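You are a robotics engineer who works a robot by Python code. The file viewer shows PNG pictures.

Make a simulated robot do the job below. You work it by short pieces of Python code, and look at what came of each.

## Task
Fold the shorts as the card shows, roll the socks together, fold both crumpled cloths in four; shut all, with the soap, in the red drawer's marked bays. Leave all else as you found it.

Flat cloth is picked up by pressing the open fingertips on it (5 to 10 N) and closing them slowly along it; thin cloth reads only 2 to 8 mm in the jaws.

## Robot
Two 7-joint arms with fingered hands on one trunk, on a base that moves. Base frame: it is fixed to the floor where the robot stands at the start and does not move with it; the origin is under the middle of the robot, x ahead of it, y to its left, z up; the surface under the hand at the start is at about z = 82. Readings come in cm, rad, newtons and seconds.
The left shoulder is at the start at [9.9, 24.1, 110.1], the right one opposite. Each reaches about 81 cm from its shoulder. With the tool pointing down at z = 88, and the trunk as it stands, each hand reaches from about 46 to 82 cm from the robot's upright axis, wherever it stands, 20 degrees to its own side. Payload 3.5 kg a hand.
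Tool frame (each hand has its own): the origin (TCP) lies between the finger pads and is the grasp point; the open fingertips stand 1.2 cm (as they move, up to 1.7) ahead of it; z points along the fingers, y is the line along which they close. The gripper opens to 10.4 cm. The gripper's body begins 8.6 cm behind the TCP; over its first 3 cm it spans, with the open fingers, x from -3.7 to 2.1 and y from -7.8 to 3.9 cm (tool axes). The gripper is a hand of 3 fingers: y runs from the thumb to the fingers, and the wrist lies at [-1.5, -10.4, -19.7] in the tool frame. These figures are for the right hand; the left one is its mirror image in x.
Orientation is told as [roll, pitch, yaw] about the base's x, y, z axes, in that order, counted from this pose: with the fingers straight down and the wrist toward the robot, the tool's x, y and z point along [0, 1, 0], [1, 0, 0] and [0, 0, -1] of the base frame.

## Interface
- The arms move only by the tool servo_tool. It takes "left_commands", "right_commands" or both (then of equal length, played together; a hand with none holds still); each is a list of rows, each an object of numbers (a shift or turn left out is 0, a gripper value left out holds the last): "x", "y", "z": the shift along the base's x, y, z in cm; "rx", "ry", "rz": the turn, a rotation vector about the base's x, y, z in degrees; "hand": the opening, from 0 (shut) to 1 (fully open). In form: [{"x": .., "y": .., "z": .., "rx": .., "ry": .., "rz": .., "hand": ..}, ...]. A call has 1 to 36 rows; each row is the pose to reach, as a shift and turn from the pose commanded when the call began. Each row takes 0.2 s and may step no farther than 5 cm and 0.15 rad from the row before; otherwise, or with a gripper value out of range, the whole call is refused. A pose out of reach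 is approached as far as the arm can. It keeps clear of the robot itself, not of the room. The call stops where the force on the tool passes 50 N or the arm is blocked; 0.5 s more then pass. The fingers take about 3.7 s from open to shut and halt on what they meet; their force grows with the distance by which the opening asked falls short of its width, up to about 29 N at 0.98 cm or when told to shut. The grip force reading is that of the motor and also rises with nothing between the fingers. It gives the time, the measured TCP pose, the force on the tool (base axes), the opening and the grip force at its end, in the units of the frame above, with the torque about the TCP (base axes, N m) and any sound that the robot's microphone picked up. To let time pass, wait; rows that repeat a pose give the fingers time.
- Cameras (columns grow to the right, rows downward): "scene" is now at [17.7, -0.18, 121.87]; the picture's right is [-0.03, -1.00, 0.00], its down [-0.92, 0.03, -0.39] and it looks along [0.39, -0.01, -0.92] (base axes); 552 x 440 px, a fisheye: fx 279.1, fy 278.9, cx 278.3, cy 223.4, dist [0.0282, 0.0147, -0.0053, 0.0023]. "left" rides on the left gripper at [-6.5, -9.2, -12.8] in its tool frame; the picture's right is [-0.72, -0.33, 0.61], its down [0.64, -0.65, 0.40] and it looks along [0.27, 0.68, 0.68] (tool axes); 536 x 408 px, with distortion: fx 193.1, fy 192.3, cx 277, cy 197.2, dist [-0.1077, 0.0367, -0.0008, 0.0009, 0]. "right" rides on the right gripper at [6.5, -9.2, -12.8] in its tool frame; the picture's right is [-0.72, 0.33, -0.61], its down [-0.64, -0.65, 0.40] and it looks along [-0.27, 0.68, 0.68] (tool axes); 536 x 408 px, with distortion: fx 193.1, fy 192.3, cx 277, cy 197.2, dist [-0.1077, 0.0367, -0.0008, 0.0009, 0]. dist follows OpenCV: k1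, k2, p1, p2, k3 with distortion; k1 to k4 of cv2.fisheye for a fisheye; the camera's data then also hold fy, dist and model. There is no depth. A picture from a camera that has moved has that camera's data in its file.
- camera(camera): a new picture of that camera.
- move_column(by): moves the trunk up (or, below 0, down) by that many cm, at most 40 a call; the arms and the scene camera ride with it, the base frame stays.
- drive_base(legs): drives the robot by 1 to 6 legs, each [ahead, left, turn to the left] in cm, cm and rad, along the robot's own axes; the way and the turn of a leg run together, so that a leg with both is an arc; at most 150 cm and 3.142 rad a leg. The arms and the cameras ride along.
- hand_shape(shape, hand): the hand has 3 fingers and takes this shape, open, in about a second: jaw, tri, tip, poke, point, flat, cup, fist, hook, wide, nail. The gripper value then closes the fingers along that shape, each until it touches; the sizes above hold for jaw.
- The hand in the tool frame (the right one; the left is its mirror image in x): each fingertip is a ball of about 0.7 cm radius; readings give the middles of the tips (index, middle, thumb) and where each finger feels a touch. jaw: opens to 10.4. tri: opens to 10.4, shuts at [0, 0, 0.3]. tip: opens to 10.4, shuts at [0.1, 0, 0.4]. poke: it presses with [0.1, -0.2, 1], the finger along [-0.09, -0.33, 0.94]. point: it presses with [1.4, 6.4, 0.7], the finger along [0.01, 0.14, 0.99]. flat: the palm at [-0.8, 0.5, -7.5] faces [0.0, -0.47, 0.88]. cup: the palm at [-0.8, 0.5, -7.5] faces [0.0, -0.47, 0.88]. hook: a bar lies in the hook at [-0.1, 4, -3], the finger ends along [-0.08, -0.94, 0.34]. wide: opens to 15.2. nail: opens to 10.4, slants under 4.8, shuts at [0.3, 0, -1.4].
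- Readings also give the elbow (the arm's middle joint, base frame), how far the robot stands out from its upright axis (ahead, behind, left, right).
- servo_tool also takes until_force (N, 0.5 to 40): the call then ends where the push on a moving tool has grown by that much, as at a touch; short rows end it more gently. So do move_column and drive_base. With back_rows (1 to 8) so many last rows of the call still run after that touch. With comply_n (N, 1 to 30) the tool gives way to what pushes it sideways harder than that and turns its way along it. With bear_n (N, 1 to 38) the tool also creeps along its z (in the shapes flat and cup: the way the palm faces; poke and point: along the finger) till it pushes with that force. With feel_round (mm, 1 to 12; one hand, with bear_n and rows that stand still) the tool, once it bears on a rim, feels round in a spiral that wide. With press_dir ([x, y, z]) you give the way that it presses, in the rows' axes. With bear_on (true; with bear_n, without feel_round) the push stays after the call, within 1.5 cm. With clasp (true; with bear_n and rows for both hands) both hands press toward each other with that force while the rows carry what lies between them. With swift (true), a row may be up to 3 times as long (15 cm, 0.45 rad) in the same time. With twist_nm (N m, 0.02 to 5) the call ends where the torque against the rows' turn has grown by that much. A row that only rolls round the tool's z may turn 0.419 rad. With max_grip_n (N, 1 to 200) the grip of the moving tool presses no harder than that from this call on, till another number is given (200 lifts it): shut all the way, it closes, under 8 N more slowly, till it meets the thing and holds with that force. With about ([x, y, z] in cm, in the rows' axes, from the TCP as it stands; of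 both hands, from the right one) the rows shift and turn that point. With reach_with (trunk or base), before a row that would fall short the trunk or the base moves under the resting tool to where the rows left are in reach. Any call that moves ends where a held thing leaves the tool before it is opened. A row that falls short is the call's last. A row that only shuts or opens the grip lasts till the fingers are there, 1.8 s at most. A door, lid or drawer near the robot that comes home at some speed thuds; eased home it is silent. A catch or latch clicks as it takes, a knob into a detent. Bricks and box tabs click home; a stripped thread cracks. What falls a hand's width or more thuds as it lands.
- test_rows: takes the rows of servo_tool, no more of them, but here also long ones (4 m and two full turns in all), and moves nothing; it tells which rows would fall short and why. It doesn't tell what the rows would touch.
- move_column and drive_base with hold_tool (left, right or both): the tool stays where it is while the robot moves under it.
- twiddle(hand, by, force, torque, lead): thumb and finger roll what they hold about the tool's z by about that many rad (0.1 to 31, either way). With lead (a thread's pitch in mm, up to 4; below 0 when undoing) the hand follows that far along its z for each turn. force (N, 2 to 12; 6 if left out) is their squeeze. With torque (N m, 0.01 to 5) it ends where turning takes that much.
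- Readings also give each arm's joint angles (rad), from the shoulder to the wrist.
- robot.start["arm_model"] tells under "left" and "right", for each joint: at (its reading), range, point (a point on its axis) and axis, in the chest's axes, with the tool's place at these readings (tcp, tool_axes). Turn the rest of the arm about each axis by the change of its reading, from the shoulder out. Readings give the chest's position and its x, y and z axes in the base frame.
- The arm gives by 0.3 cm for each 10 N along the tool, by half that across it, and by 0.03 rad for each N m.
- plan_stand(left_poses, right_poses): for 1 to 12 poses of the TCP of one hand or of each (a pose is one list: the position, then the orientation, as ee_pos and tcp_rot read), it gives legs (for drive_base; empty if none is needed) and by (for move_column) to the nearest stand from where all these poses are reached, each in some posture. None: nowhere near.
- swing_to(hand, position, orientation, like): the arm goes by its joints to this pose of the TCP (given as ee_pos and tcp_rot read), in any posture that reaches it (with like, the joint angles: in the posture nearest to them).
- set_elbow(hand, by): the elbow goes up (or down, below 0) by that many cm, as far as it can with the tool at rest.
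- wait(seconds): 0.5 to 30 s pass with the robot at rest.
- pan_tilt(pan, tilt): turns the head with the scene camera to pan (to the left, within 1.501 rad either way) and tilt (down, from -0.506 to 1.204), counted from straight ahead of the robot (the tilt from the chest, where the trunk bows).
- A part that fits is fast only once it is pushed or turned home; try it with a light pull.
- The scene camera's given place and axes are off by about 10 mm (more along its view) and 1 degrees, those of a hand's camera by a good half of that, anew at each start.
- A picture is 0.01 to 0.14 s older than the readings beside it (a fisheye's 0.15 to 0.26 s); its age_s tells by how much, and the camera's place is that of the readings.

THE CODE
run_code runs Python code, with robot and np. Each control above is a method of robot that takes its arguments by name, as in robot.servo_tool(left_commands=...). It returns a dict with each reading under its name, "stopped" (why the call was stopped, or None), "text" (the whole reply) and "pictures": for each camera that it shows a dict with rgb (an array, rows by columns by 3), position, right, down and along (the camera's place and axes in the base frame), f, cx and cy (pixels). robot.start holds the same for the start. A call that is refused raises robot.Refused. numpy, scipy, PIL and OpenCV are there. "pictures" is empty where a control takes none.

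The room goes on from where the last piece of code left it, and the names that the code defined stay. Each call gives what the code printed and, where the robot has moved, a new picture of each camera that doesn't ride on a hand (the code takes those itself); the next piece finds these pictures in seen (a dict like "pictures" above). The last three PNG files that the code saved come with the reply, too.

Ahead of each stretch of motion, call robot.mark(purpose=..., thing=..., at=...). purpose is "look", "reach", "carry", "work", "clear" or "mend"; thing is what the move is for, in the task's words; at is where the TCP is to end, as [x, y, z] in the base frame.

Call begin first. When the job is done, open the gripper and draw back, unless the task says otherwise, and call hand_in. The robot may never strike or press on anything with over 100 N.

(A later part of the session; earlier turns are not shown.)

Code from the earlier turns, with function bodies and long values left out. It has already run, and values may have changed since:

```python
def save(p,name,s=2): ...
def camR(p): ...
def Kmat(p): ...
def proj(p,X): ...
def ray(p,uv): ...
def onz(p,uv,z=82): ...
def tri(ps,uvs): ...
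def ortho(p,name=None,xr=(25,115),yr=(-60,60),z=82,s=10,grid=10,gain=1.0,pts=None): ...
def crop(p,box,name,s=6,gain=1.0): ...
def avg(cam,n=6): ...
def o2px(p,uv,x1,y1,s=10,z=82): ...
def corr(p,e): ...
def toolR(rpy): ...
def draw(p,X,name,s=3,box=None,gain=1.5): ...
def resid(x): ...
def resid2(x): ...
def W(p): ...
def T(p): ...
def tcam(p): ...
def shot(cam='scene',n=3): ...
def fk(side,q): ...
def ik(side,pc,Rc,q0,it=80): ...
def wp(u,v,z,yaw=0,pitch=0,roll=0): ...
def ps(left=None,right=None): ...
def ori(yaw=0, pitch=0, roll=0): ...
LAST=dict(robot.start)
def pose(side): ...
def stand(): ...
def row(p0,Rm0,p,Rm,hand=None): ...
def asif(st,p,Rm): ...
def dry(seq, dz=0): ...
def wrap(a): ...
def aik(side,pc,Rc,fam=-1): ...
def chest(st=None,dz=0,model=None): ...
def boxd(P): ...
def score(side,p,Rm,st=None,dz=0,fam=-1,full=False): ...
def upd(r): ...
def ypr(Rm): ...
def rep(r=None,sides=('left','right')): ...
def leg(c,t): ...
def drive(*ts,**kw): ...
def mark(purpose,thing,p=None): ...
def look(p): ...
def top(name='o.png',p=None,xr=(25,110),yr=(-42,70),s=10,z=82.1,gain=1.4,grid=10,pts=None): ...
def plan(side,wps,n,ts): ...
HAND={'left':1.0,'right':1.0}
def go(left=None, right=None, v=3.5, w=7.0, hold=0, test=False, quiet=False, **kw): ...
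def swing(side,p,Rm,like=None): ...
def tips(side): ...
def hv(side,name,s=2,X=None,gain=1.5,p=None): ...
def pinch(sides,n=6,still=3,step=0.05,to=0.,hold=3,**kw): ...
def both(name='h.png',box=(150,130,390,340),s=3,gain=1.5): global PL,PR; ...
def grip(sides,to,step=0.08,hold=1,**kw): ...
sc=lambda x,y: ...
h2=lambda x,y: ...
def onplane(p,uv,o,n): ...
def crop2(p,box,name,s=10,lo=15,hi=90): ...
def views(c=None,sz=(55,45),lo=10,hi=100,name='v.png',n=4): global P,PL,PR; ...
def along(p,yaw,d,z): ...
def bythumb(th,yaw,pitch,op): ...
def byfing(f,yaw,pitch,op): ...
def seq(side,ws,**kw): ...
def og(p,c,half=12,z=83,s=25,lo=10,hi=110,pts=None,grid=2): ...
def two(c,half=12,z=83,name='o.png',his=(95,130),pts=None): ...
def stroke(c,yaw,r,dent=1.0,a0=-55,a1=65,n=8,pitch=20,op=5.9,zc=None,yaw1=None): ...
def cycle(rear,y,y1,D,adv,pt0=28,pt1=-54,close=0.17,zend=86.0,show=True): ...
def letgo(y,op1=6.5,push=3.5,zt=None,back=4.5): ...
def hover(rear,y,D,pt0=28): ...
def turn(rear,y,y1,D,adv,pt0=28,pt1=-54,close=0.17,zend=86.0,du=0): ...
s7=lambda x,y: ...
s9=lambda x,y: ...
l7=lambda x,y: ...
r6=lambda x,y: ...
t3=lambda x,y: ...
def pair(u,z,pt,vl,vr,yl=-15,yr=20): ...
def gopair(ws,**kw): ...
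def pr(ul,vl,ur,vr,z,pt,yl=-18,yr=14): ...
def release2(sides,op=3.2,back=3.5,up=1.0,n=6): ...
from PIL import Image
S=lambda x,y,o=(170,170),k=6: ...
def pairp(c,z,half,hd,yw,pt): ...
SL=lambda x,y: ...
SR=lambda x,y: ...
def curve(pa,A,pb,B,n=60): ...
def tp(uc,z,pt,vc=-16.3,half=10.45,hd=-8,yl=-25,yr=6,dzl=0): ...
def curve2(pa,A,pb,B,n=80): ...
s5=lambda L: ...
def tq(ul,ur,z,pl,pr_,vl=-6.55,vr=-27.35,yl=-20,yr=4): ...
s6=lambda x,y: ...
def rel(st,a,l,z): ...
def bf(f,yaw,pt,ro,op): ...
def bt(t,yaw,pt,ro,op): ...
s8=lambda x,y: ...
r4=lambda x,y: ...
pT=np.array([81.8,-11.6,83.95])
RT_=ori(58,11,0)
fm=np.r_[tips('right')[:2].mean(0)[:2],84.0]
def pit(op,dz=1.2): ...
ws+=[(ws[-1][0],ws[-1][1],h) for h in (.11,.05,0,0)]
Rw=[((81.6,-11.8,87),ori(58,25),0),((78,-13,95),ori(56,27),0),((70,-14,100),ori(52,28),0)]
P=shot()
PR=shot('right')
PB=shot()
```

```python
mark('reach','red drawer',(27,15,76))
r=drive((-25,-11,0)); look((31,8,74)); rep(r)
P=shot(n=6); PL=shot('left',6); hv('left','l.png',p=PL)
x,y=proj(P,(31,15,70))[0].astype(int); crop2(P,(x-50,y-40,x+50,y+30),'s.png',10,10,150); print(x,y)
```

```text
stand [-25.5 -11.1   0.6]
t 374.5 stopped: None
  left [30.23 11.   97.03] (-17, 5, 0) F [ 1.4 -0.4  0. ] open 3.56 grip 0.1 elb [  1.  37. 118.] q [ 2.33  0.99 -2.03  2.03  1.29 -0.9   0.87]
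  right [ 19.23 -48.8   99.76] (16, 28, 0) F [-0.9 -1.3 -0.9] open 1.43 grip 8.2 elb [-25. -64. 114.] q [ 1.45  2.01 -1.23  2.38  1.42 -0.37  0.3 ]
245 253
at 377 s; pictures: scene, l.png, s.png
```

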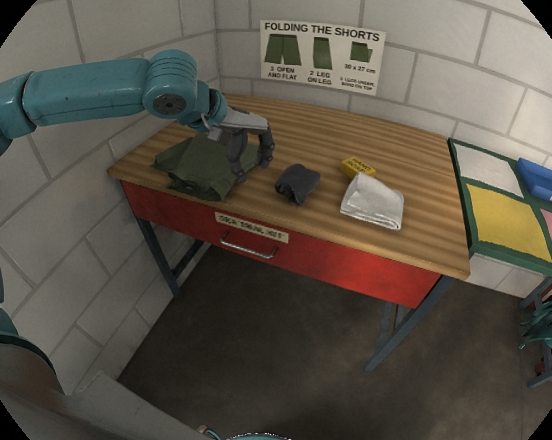

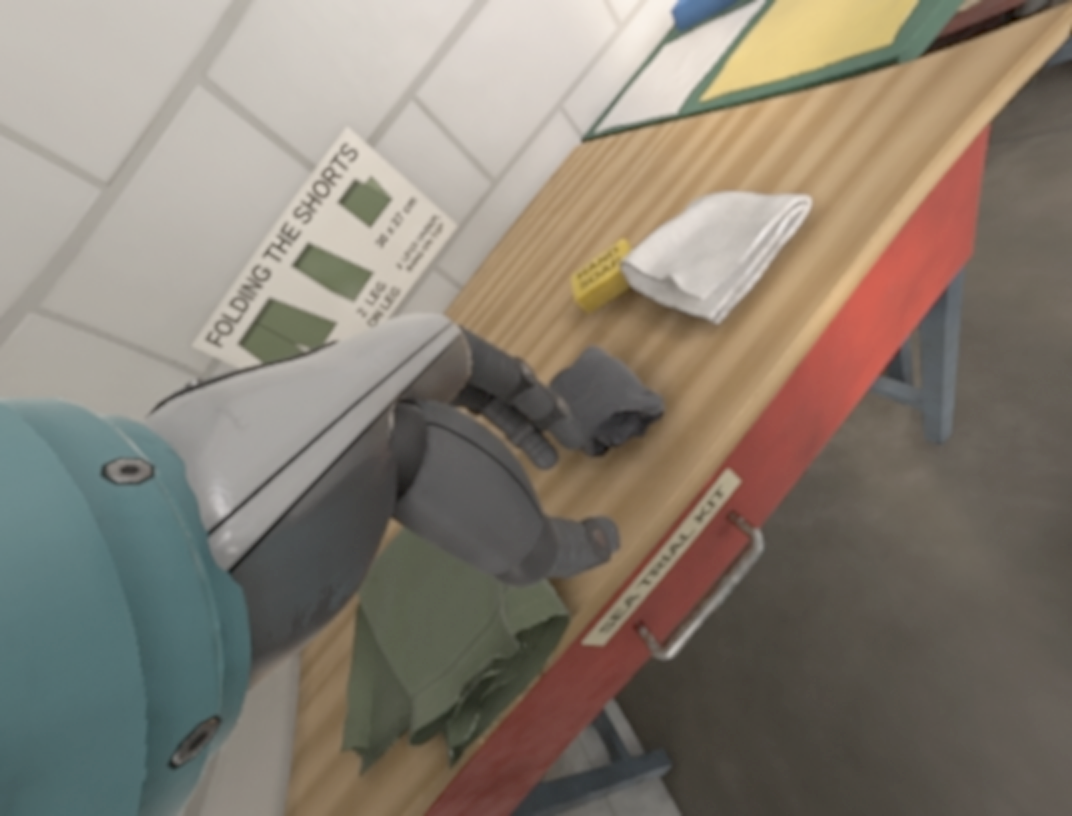

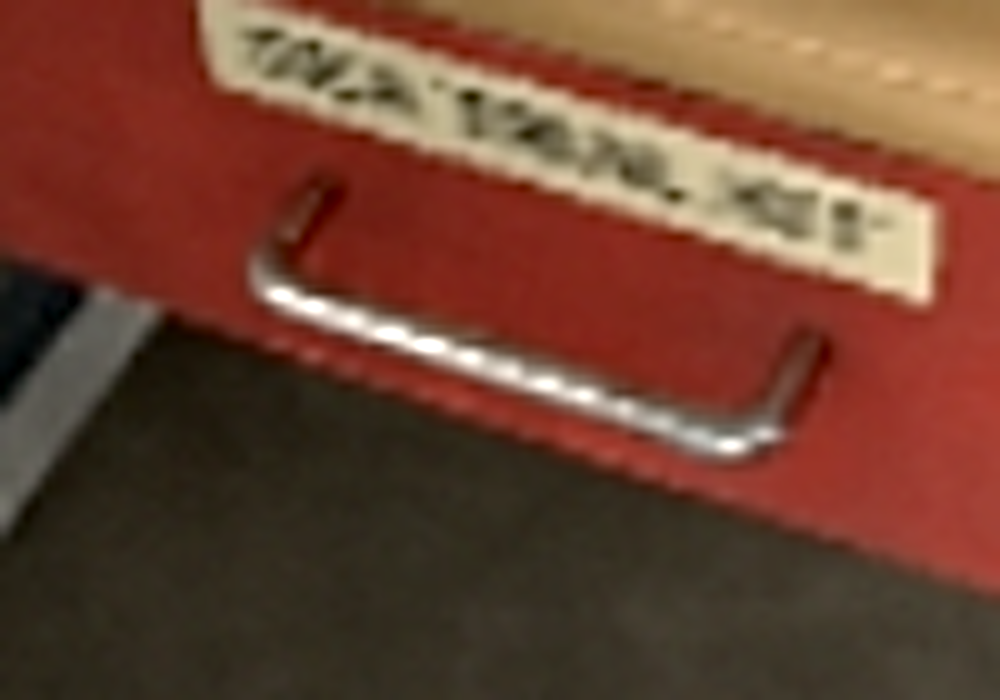

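```python
s10=lambda x,y:S(x,y,(195,213),10)
for nm,a,b in [('rootL',(330,185),(641,628)),('rootR',(817,340),(733,517)),('cornL',(250,280),(663,659)),('cornR',(755,448),(762,541))]:
    r_=tri([P,PL],[s10(*a),h2(*b)]); print(nm,r_[0].round(2),np.round(r_[1],2))
crop2(PL,(300,240,400,345),'l.png',9,10,200)
PR=hv('right','r.png')
print([l for l in LAST['text'].split('\n') if 'fingertips' in l])
```

```text
rootL [34.44 21.99 72.23] [0.08 0.08]
rootR [34.76  8.21 71.87] [0.05 0.05]
cornL [31.34 22.56 71.41] [0.11 0.11]
cornR [31.54  8.39 71.27] [0.09 0.09]
['left_fingertips: [[-0.63, 2.44, 0.34], [1.11, 2.53, 0.4], [0.04, -2.59, 0.32]]', 'right_fingertips: [[0.61, 1.28, 0.34], [-1.08, 1.51, 0.38], [-0.31, -1.06, 0.2]]']
at 377 s; pictures: l.png, r.png
```

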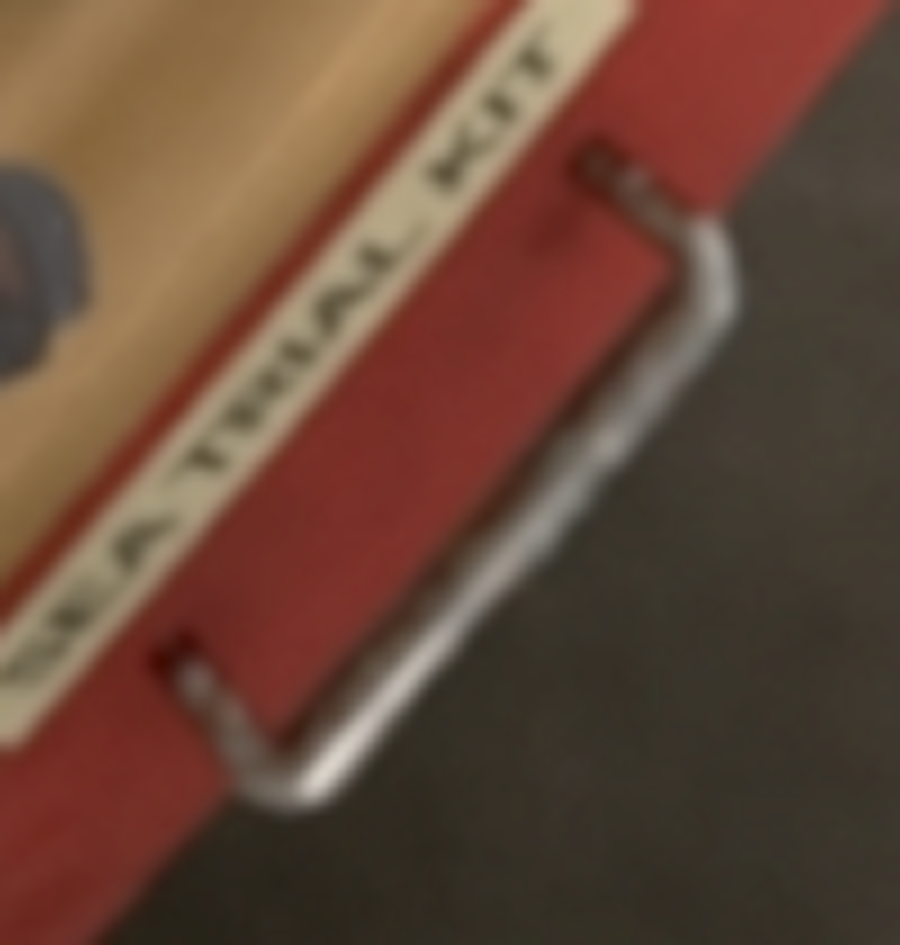

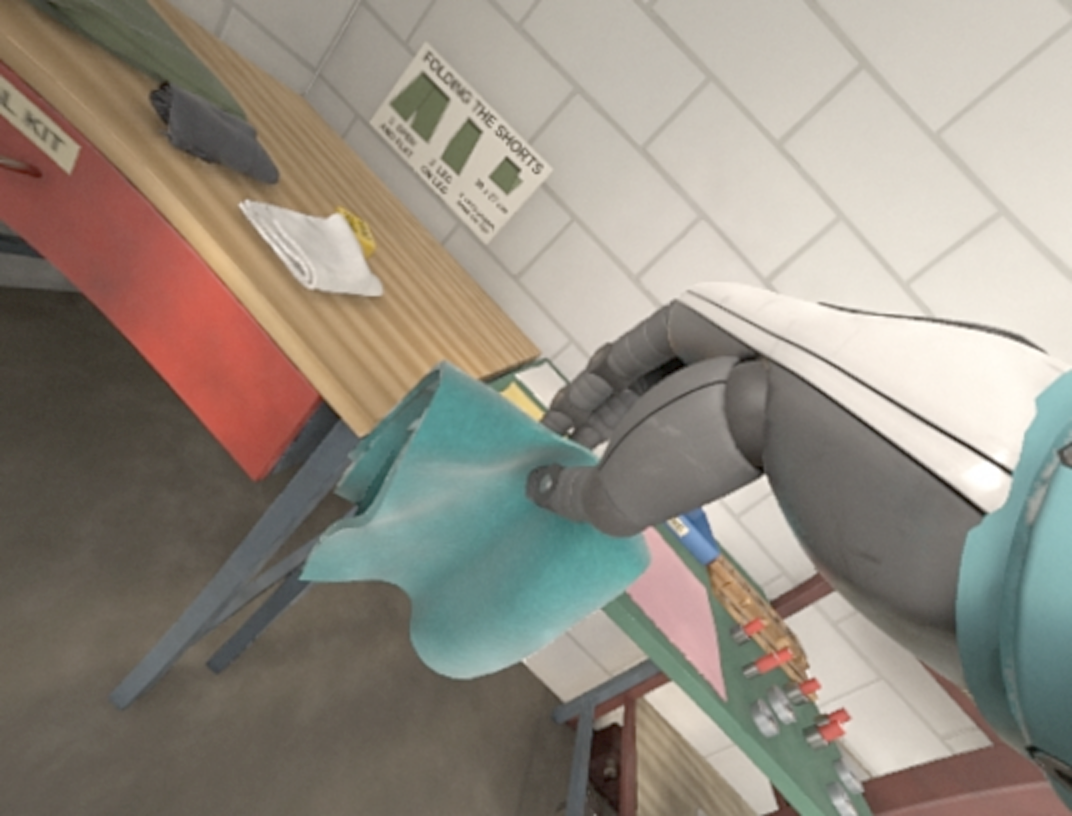

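```python
def hk(b,pt=70,yaw=0):
    Rm=ori(yaw,pt); return (np.asarray(b,float)-Rm@np.array([0.1,4,-3]),Rm)
for pt in (55,62,70,80):
    print(pt,[round(float(score('left',*hk((u_,15.2,71.5),pt))),2) for u_ in (31.3,20,10,0,-8,-14)],[round(float(score('left',*hk((u_,15.2,71.5),pt),fam=1)),2) for u_ in (31.3,20,10,0,-8,-14)])
for u_ in (31.3,10,-10):
    o=score('left',*hk((u_,15.2,71.5),65),full=True); print(o[1].round(2),o[2].round(0))
Lw=[((25,13,88),ori(-8,32)),hk((26,15.2,77),62),hk((31.3,15.2,74.5),65),hk((31.3,15.2,71.5),65),hk((10,15.2,71.5),65),hk((-12,15.2,71.5),65)]
go(left=Lw,test=True)
```

```text
55 [0.6, 0.6, 0.42, 0.4, 0.37, 0.4] [0.6, 0.6, 0.42, 0.4, 0.37, 0.4]
62 [0.49, 0.6, 0.47, 0.45, 0.39, 0.35] [0.6, 0.6, 0.47, 0.45, 0.39, 0.41]
70 [0.33, 0.49, 0.5, 0.44, 0.34, 0.25] [0.4, 0.6, 0.57, 0.51, 0.43, 0.39]
80 [0.02, 0.35, 0.37, 0.32, 0.22, 0.11] [0.02, 0.48, 0.6, 0.51, 0.36, 0.2]
[ 0.65  0.61 -1.38  1.16 -1.54 -1.21  2.57] [-5. 28. 86.]
[ 0.03  0.79 -1.12  1.58 -1.86 -1.42  2.43] [-19.  33.  87.]
[-0.56  0.63 -0.82  1.45 -2.32 -1.63  2.6 ] [-33.  29.  91.]
27 rows: every row is in reach
at 377 s; pictures: scene
```

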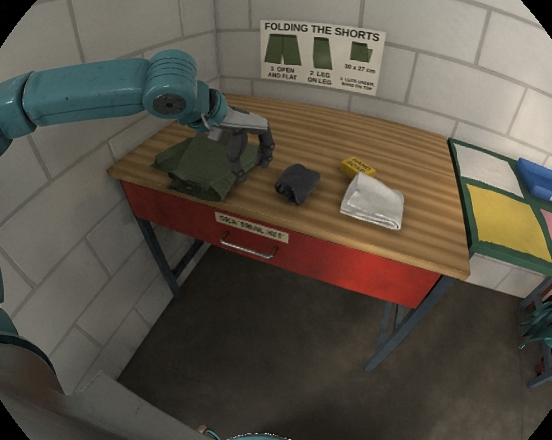

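```python
mark('reach','red drawer',hk((31.3,15.2,71.5),65)[0])
upd(robot.hand_shape(shape='hook',hand='left')); HAND['left']=1.0
Lw=[((24.5,13,87),ori(-8,32),1),(*hk((26.5,15.2,76.5),65),1)]
go(left=Lw,v=3.2,w=7)
print([l for l in LAST['text'].split('\n') if 'fingertips' in l]); print(tips('left').round(1))
P=shot(n=5); PL=hv('left','l.png'); crop2(P,(170,170,310,290),'s.png',7,10,150)
```

```text
t 381.2 stopped: None
  left [27.55 15.1  71.64] (0, 65, 0) F [ 2.6  1.5 -2.9] open 3.98 grip 0.1 elb [ 1. 32. 93.] q [ 1.07  0.76 -2.1   1.58 -1.13 -1.63  2.46]
  # left joints allow a turn about the tool's z of: [2.094, -3.142]
['left_fingertips: [[-0.7, 3.29, -1.67], [1.03, 3.65, -0.89], [-4.88, 4.78, -4.2]]', 'right_fingertips: [[0.61, 1.28, 0.34], [-1.08, 1.51, 0.38], [-0.31, -1.06, 0.2]]']
[[27.4 14.4 75.3]
 [28.3 16.1 75.3]
 [25.8 10.2 77.7]]
at 381 s; pictures: scene, l.png, s.png
```

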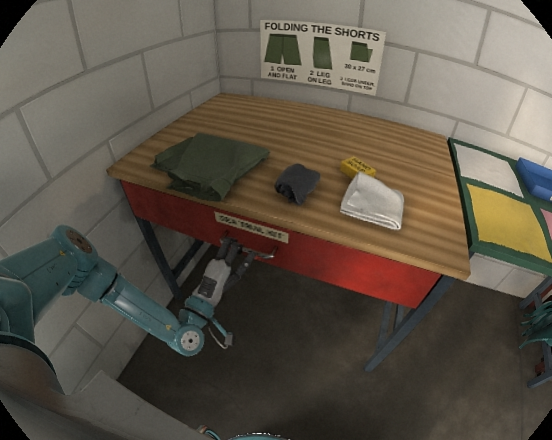

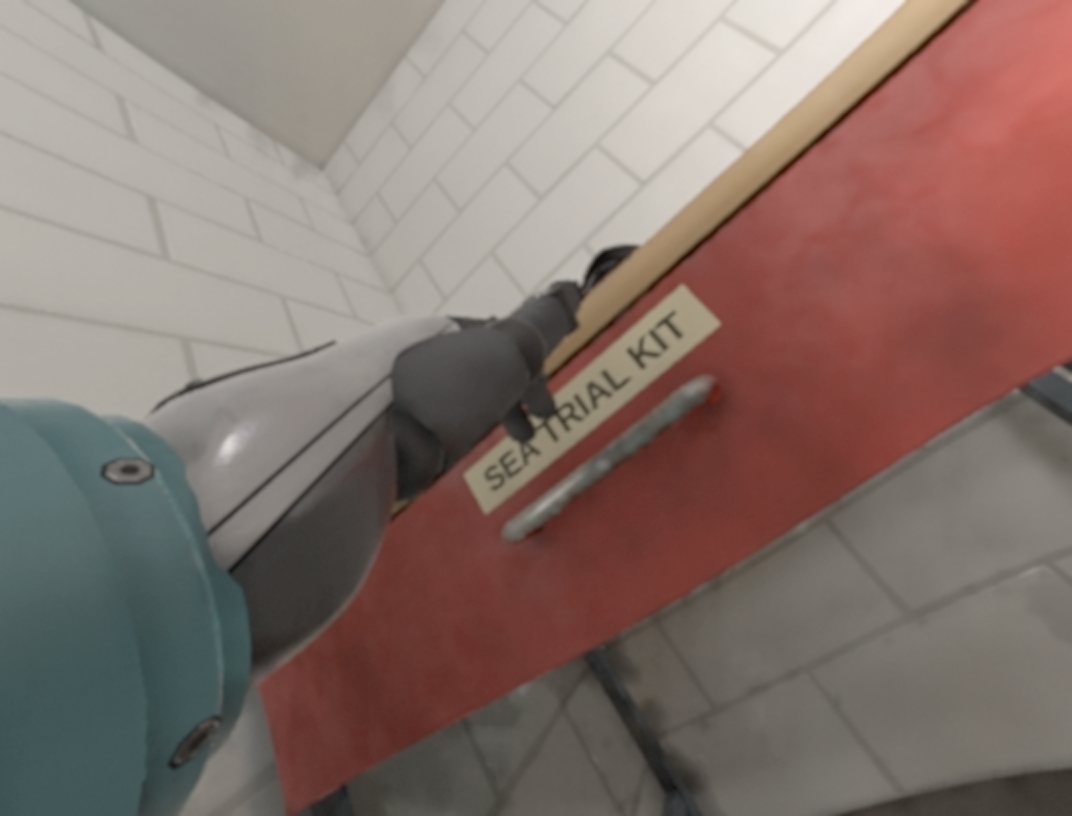

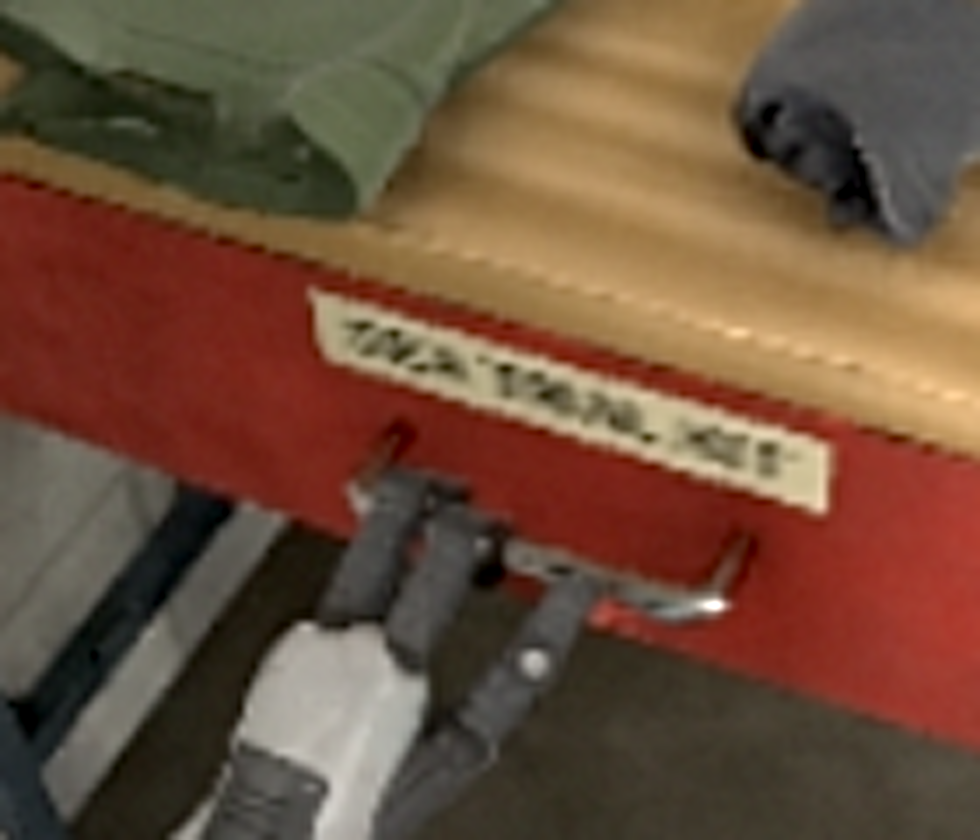

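```python
PL=shot('left',6); crop2(PL,(220,130,375,285),'l.png',6,10,200)
print('endL',tri([P,PL],[s10(262,280),h2(511,532)]),'endR',tri([P,PL],[s10(745,445),h2(706,385)]))
s7=lambda x,y:S(x,y,(170,170),7)
print('label',tri([P,PL],[s7(828,514),h2(721,323)]),tri([P,PL],[s7(828,445),h2(683,284)]),tri([P,PL],[s7(322,358),h2(485,515)]),tri([P,PL],[s7(308,289),h2(462,475)]))
```

```text
endL (array([30.98983019, 21.83667354, 72.11083977]), [0.13589394882142128, 0.1358939488214234]) endR (array([30.94346019,  8.40813096, 71.9537646 ]), [0.08004541744719457, 0.0800454174471964])
label (array([34.71766118,  5.25695743, 74.64329404]), [0.10030837918263093, 0.1003083791826346]) (array([34.74039603,  5.31864726, 77.98955362]), [0.024911222505211574, 0.02491122250520967]) (array([34.56646233, 25.25908136, 74.68715297]), [0.013542360820428676, 0.013542360820456848]) (array([34.59151776, 25.30289092, 78.1322805 ]), [0.00857518864857914, 0.008575188648571134])
at 381 s; pictures: l.png
```

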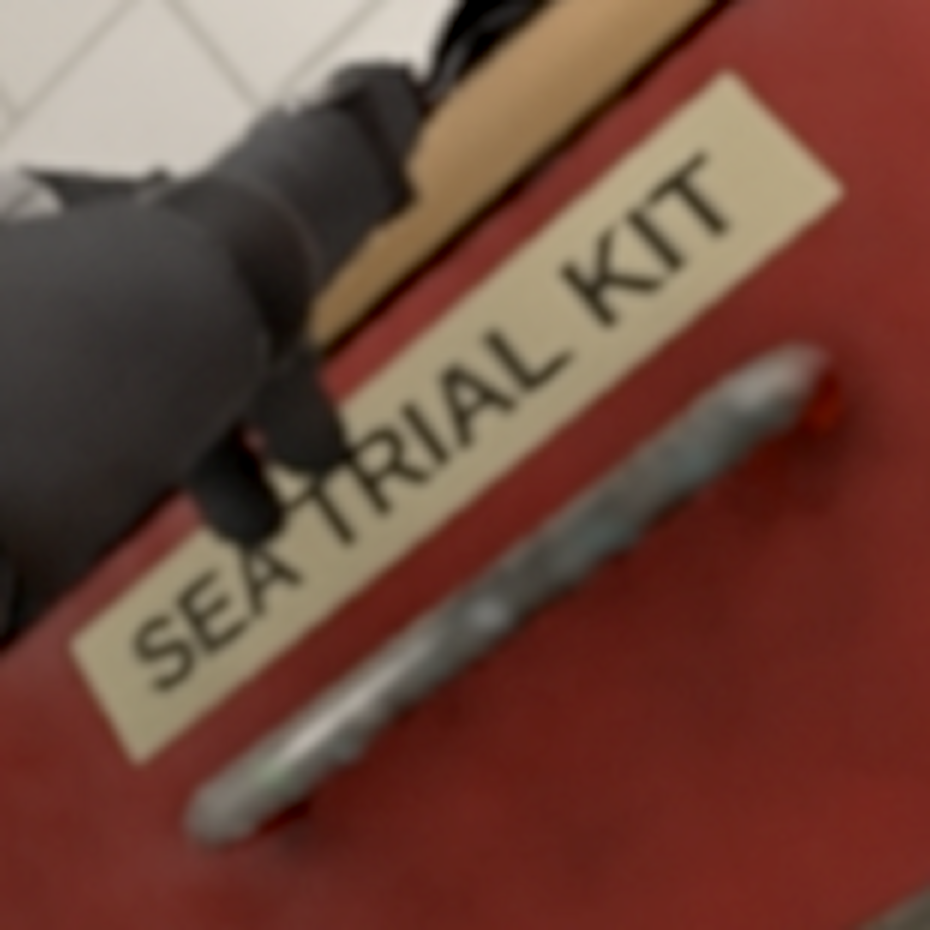

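```python
mark('reach','red drawer',hk((31.2,15.2,72.1),65,4)[0])
go(left=[(*hk((30.6,15.2,75.6),65,4),1),(*hk((31.3,15.2,74.6),65,4),1)],v=2,quiet=True)
F0=T(LAST['left_contact_force']); print(F0.round(1))
r=go(left=[(*hk((31.25,15.2,72.1),65,4),1)],v=0.8,until_force=7); print(tips('left').round(1))
mark('work','red drawer',hk((-8,15.2,72.1),65,4)[0])
r=go(left=[(*hk((26,15.2,72.1),65,4),1)],v=0.8,until_force=35); print(tips('left').round(1))
P=shot(); PL=hv('left','l.png'); crop2(P,(150,170,330,310),'s.png',6,10,150)
```

```text
[ 2.1  1.5 -2.7]
t 383.8 stopped: None
  left [32.22 15.11 67.25] (4, 65, 0) F [ 3.2  1.9 -1.5] open 3.98 grip 0.1 elb [ 2. 27. 90.] q [ 1.01  0.57 -2.04  1.22 -1.03 -1.55  2.58]
  # left_touch: [[-0.92, 3.95, -2.52], -, [-4.82, 3.99, -3.78]] | left joints allow a turn about the tool's z of: [2.269, -2.967]
[[32.1 14.4 70.9]
 [32.9 16.2 70.9]
 [30.8 10.1 73.4]]
t 386.3 stopped: None
  left [27.73 15.18 67.19] (4, 64, 0) F [18.6 -0.2 -1.8] open 3.98 grip 0.1 elb [ 0. 29. 90.] q [ 0.96  0.64 -2.04  1.39 -1.07 -1.64  2.49]
  # left_touch: [[-0.94, 4.11, -2.39], -, [-4.85, 4.14, -3.69]] | left joints allow a turn about the tool's z of: [5.585, -2.793]
[[27.7 14.5 70.9]
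 [28.5 16.3 70.9]
 [26.5 10.2 73.3]]
at 386 s; pictures: scene, l.png, s.png
```

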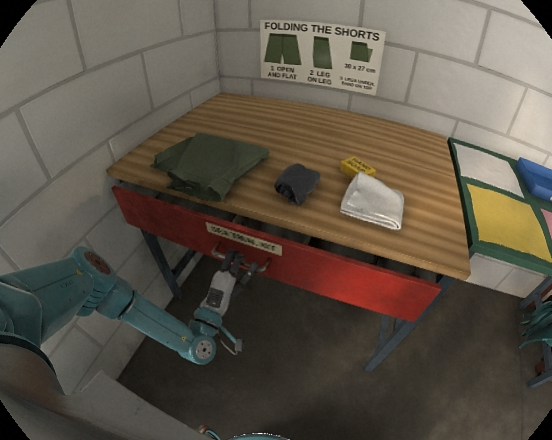

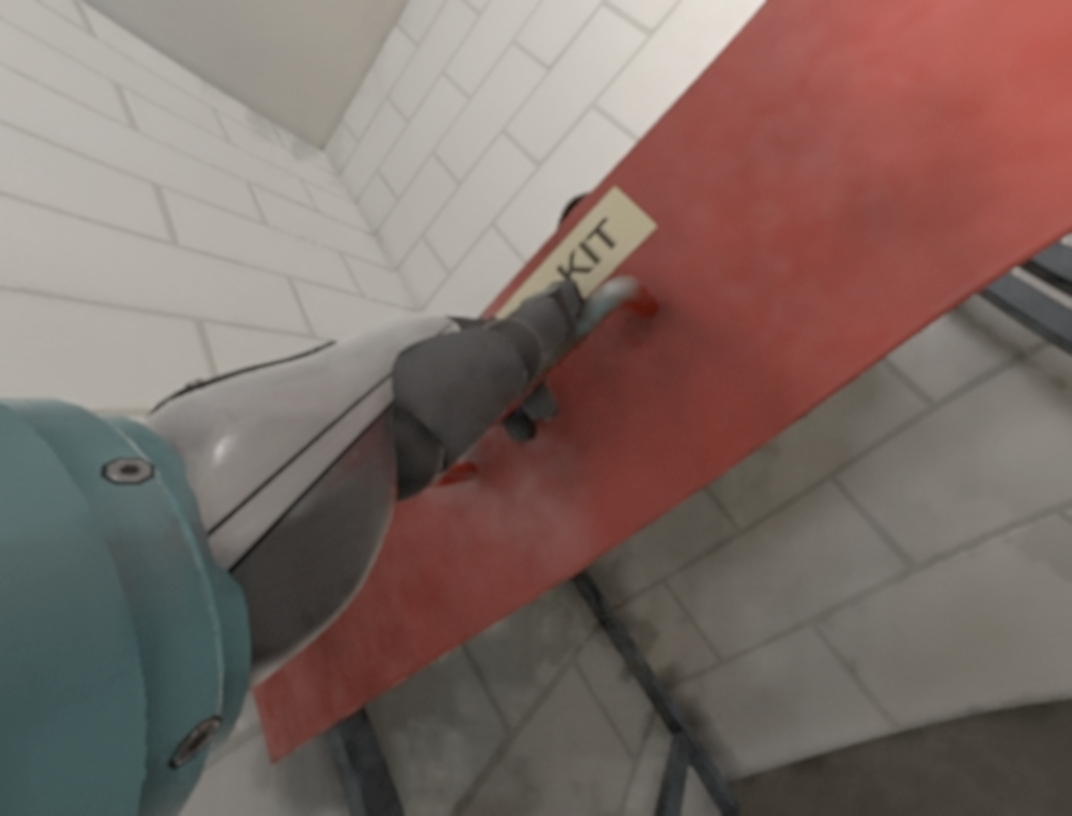

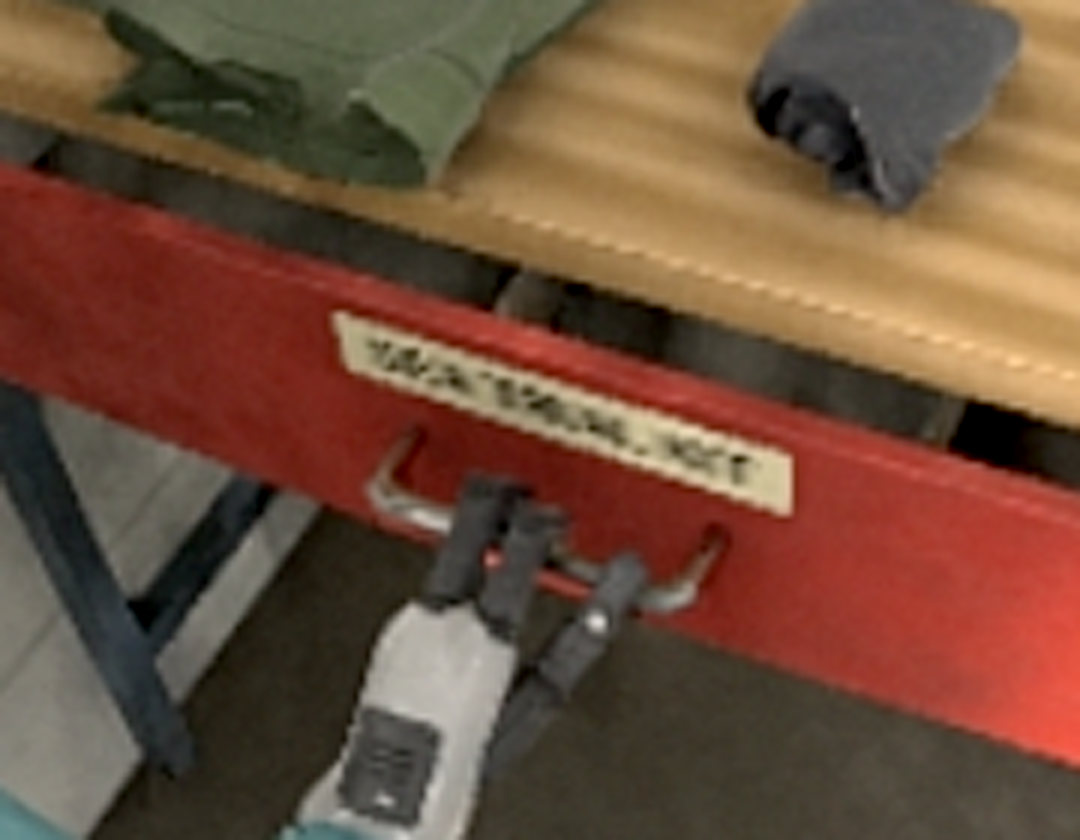

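```python
mark('work','red drawer',hk((-7,15.2,72.1),65,4)[0])
r=go(left=[(*hk((-7,15.2,72.1),65,4),1)],v=1.0,until_force=13); print(tips('left').round(1))
look((20,14,66)); P=shot(n=5); Image.fromarray(np.clip(P['rgb']*1.6,0,255).astype(np.uint8)).resize((1104,880),Image.LANCZOS).save('s.png')
top('o.png',p=P,xr=(-10,62),yr=(-40,66),s=10,z=65,gain=1.8,grid=10);
```

```text
t 400.2 stopped: stopped in row 33 (left hand): the force on the tool changed by as much as was asked; the commanded pose now lies on the row's line, as far along as the tool got
  left [-3.93 15.1  67.19] (4, 65, 0) F [13.9 -1.4  0.4] open 3.94 grip 0.1 elb [-25.  32.  88.] q [-0.2   0.78 -1.29  1.57 -1.96 -1.78  2.37]
  # left_touch: [[-0.75, 4.14, -2.48], -, [-4.84, 4.05, -3.72]] | left joints allow a turn about the tool's z of: [4.887, -0.873] | stopped in row 33 (left hand): the force on the tool changed by as much as was asked; the commanded pose now lies on the row's line, as far along as the tool got
[[-4.1 14.3 70.8]
 [-3.2 16.2 70.9]
 [-5.4 10.1 73.3]]
at 402 s; pictures: scene, s.png, o.png
```

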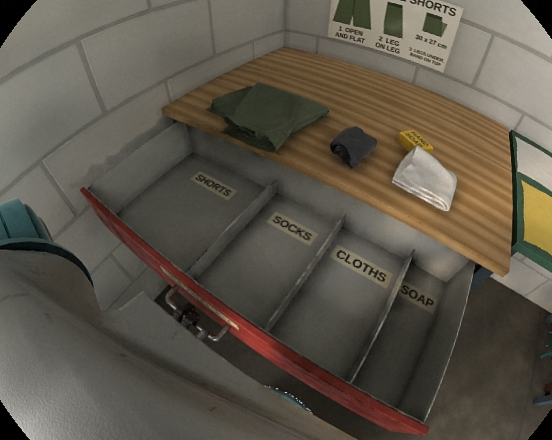

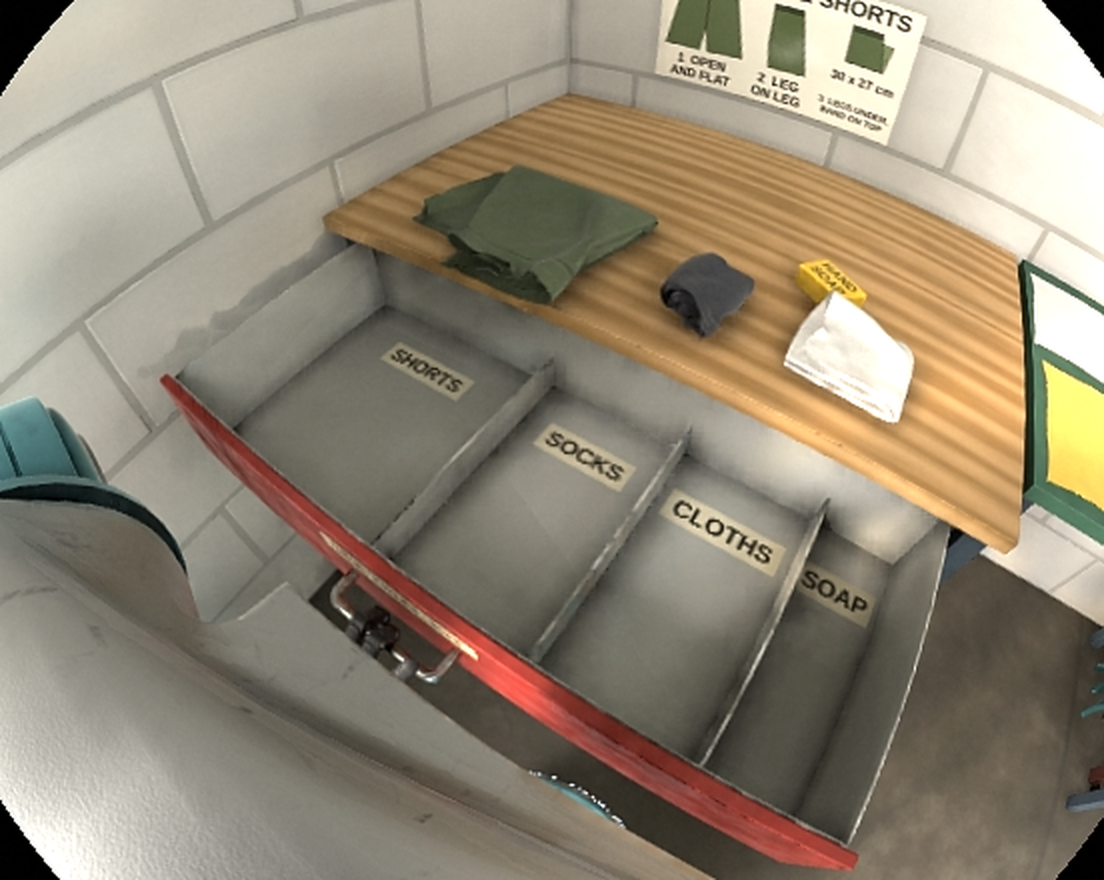

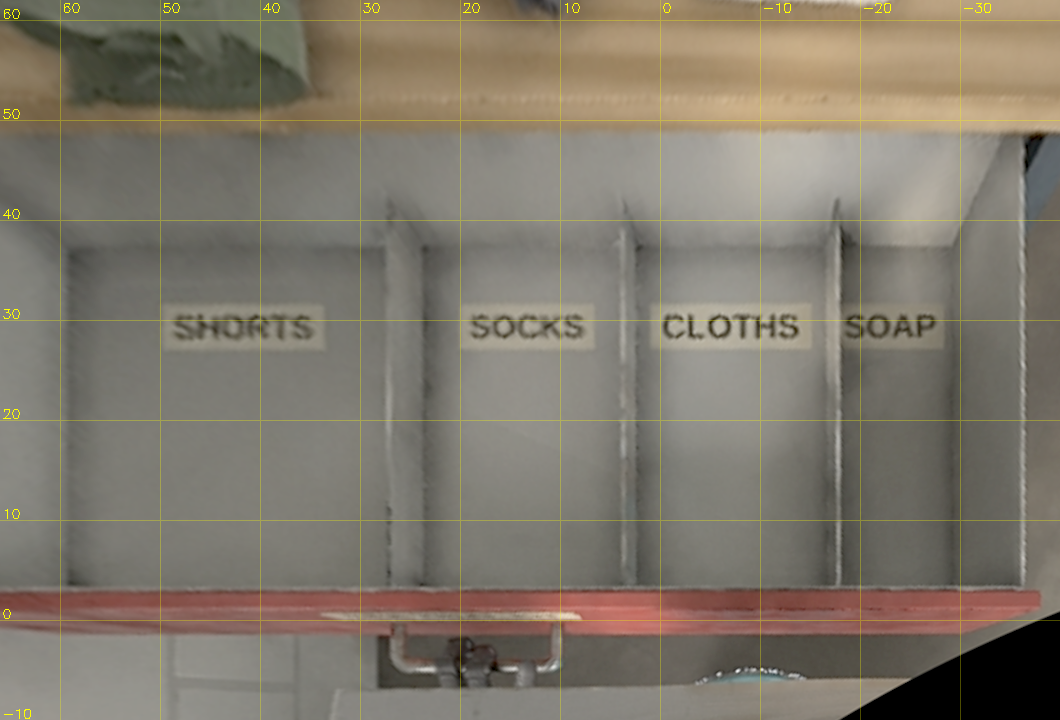

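```python
PD0=P
Lw=[(*hk((-4.9,15.2,73.0),65,4),1),(*hk((-5.3,15.2,76),65,4),1),(*hk((-6.5,17,83),60,4),1),(*hk((-1,24,91),52,0),1),((14,26,94),ori(-5,40),1),((28,26,97),ori(-10,25),1)]
print(go(left=Lw,test=True))
for w in Lw:
    o=score('left',w[0],w[1],full=True); print(np.round(w[0],1),np.round(o[0],2),None if o[1] is None else (o[1].round(2),o[2].round(0)))
Rw=[((22,-30,96),ori(10,24),0),((24,-10,90),ori(3,18),0),((24,-7.3,81),ori(0,15),0),((16,-7.3,73),ori(0,5),0),((10,-7.3,69),ori(0,-10),0),((7.5,-7.3,67.2),ori(0,-20),0)]
print(go(right=Rw,test=True))
for w in Rw:
    o=score('right',w[0],w[1],full=True); print(np.round(w[0],1),np.round(o[0],2),None if o[1] is None else (o[1].round(2),o[2].round(0)))
```

```text
16 rows: left hand would fall short: row 8, 9, 10, 11, 12, 13, 14, 15, 16 (row 8: joint 4 at its end (1 is at the shoulder); short by 1.6 cm and 0.017 rad; another posture of the arm reaches the last pose; with reach_with the robot looks for a place from which the rows are in reach)
False
[-3.9 15.2 68.1] 0.31 (array([-0.55,  0.64, -0.74,  1.61, -2.26, -1.5 ,  2.52]), array([-32.,  29.,  90.]))
[-4.3 15.2 71.1] 0.28 (array([-0.62,  0.7 , -0.73,  1.76, -2.25, -1.49,  2.45]), array([-33.,  31.,  92.]))
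[-5.9 16.9 78. ] 0.38 (array([-0.77,  0.99, -0.81,  2.11, -2.12, -1.57,  2.25]), array([-30.,  37.,  98.]))
[-1.1 23.9 86. ] 0.04 (array([ 2.7 ,  1.46,  1.88,  2.47, -1.8 , -1.82,  2.31]), array([-15.,  43., 110.]))
[14 26 94] -9 None
[28 26 97] 0.33 (array([ 0.62,  0.45,  0.42,  2.19,  0.77, -1.63, -0.13]), array([-3., 27., 86.]))
22 rows: right hand would fall short: row 3, 4, 5, 6, 7, 8, 9, 10, 11, 12, 13, 14, 15, 16, 17, 18, 19, 20, 21, 22 (row 3: joint 4 at its end (1 is at the shoulder); short by 1.8 cm and 0.017 rad; another posture of the arm reaches the last pose; with reach_with the robot looks for a place from which the rows are in reach)
False
[ 22 -30  96] -9 None
[ 24 -10  90] 0.37 (array([ 1.96,  0.2 , -1.87,  2.14,  0.66, -1.62,  2.  ]), array([ 14., -38., 114.]))
[24.  -7.3 81. ] 0.43 (array([ 1.79,  0.05, -2.  ,  1.93,  0.57, -1.58,  2.1 ]), array([ 15., -34., 109.]))
[16.  -7.3 73. ] 0.4 (array([ 1.61,  0.  , -2.07,  1.95,  0.56, -1.6 ,  2.19]), array([ 14., -32., 103.]))
[10.  -7.3 69. ] 0.45 (array([ 1.45,  0.05, -1.99,  1.93,  0.66, -1.54,  2.09]), array([ 13., -34.,  99.]))
[ 7.5 -7.3 67.2] 0.49 (array([ 1.31,  0.11, -1.87,  1.88,  0.72, -1.52,  1.93]), array([ 11., -35.,  95.]))
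at 402 s; pictures: scene
```

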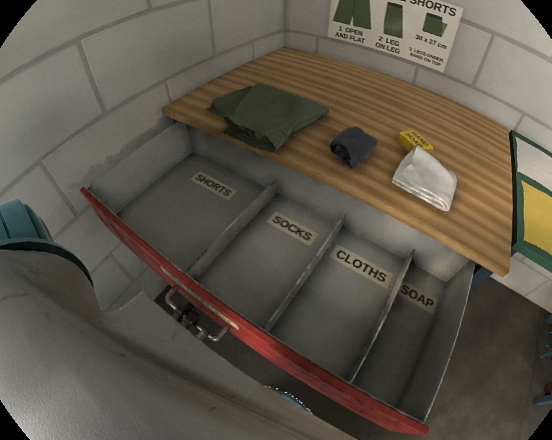

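```python
R0_=pose('right')
Lw=[(*hk((-4.9,15.2,73.0),65,4),1),(*hk((-5.4,15.2,76.2),65,4),1),((-7,24,80),ori(2,56),1),((-2,32,86),ori(0,46),1),((16,32,87.5),ori(-5,40),1),((30,22,94),ori(-15,15),1)]
Rw=[(R0_[0],R0_[1],0),(R0_[0]+[.8,.8,-.3],R0_[1],0),((25,-42,97),ori(14,24),0),((28,-29,93.5),ori(9,20),0),((26,-14,90),ori(3,17),0),((23,-7.3,82.5),ori(0,13),0)]
mark('carry','teal cloth',Rw[-1][0])
if go(left=Lw,right=Rw,test=True):
    go(left=Lw,right=Rw,v=3.0,w=6)
    look((20,-5,68)); P=shot(n=5); PR=hv('right','r.png'); PL=hv('left','l.png')
```

```text
20 rows: every row is in reach
t 407.7 stopped: None
  left [29.59 22.07 94.06] (-15, 16, 0) F [ 0.6  0.5 -0.8] open 3.98 grip 0.1 elb [ -5.  33. 129.] q [-0.18  2.41 -0.08  2.09 -0.41 -0.2   2.66]
  right [22.96 -7.29 82.54] (0, 13, 0) F [-0.1 -0.4  0.1] open 1.39 grip 9.1 elb [ 12. -36.  97.] q [ 1.36  0.15 -1.55  1.96  0.28 -1.82  1.63]
  # left joints allow a turn about the tool's z of: [6.283, -2.618] | right joints allow a turn about the tool's z of: [1.396, -4.363]
at 409 s; pictures: scene, r.png, l.png
```

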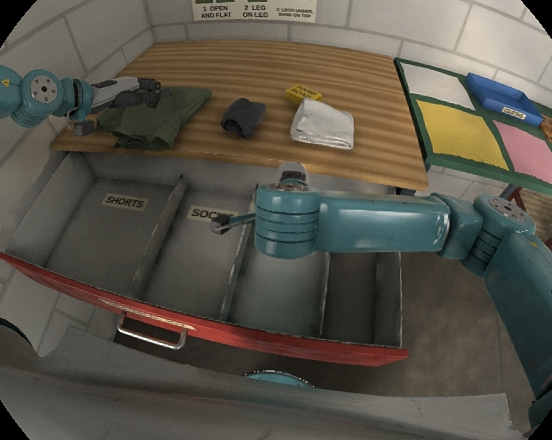

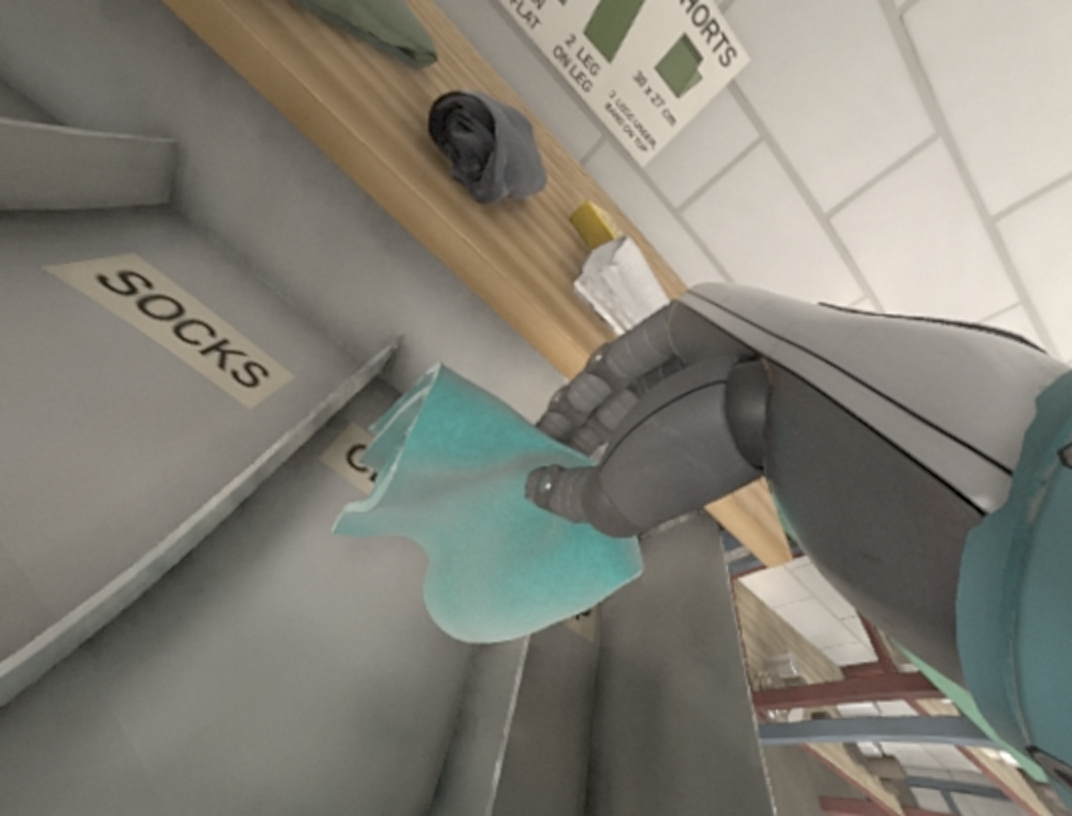

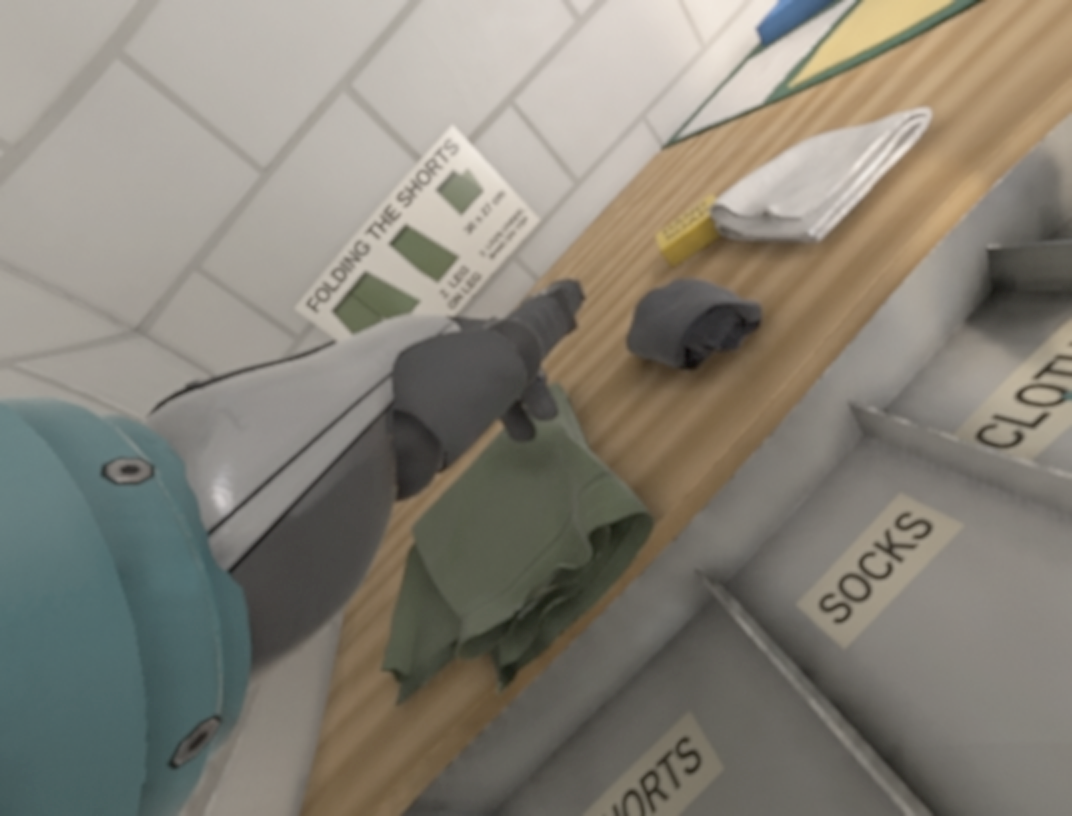

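```python
for nm,a,b,c in [('socks fl',(797,602),(131,252),(552,422)),('socks nl',(845,648),(44,268),(534,444)),('socks fr',(902,493),(295,376),(636,469)),('socks nr',(963,522),(250,407),(619,491)),('div1 top',(698,571),(178,142),(552,358)),('div2 top',(851,403),(402,336),(690,426))]:
    r_=tri([PL,PR,PD0],[h2(*a),h2(*b),h2(*c)]); print(nm,r_[0].round(2),np.round(r_[1],2))
print('div3 top',tri([PL,PD0],[h2(987,248),h2(829,499)]))
```

```text
socks fl [32.06 20.09 64.57] [0.18 0.04 0.19]
socks nl [27.76 20.12 64.19] [0.05 0.11 0.14]
socks fr [32.11  6.66 64.31] [0.07 0.2  0.27]
socks nr [27.77  6.69 64.43] [0.18 0.07 0.25]
div1 top [37.94 24.09 69.91] [0.14 0.33 0.25]
div2 top [37.92  2.78 69.89] [0.06 0.2  0.15]
div3 top (array([ 38.41581122, -17.07922785,  69.34534866]), [0.10584096365433268, 0.10584096365432799])
at 409 s; pictures: none, as the robot has not moved
```

```python
ZF=64.4
Rw=[((23,-7.2,78.3),ori(0,13),0),((20,-7.2,75.3),ori(0,9),0),((15.5,-7.2,71.6),ori(0,2),0),((11.3,-7.2,68.9),ori(0,-8),0),((8.6,-7.2,67.6),ori(0,-14),0)]
mark('carry','teal cloth',Rw[-1][0])
if go(right=Rw,test=True): go(right=Rw,v=1.5,w=4)
print(tips('right').round(1))
P=shot(n=5); PR=hv('right','r.png',gain=1.9); PL=hv('left','l.png'); crop2(P,(200,180,380,350),'s.png',5,5,110)
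```

```text
7 rows: every row is in reach
t 412.7 stopped: None
  right [ 8.62 -7.17 67.66] (0, -14, 0) F [ 1.5 -0.1  0.7] open 1.41 grip 9.0 elb [  6. -36.  89.] q [ 1.04  0.15 -1.64  1.91  0.41 -1.72  1.72]
  # right joints allow a turn about the tool's z of: [1.396, -1.396]
[[ 9.6 -6.5 67.2]
 [ 9.7 -8.2 67. ]
 [ 7.5 -7.3 67.7]]
at 413 s; pictures: scene, r.png, l.png, s.png
```

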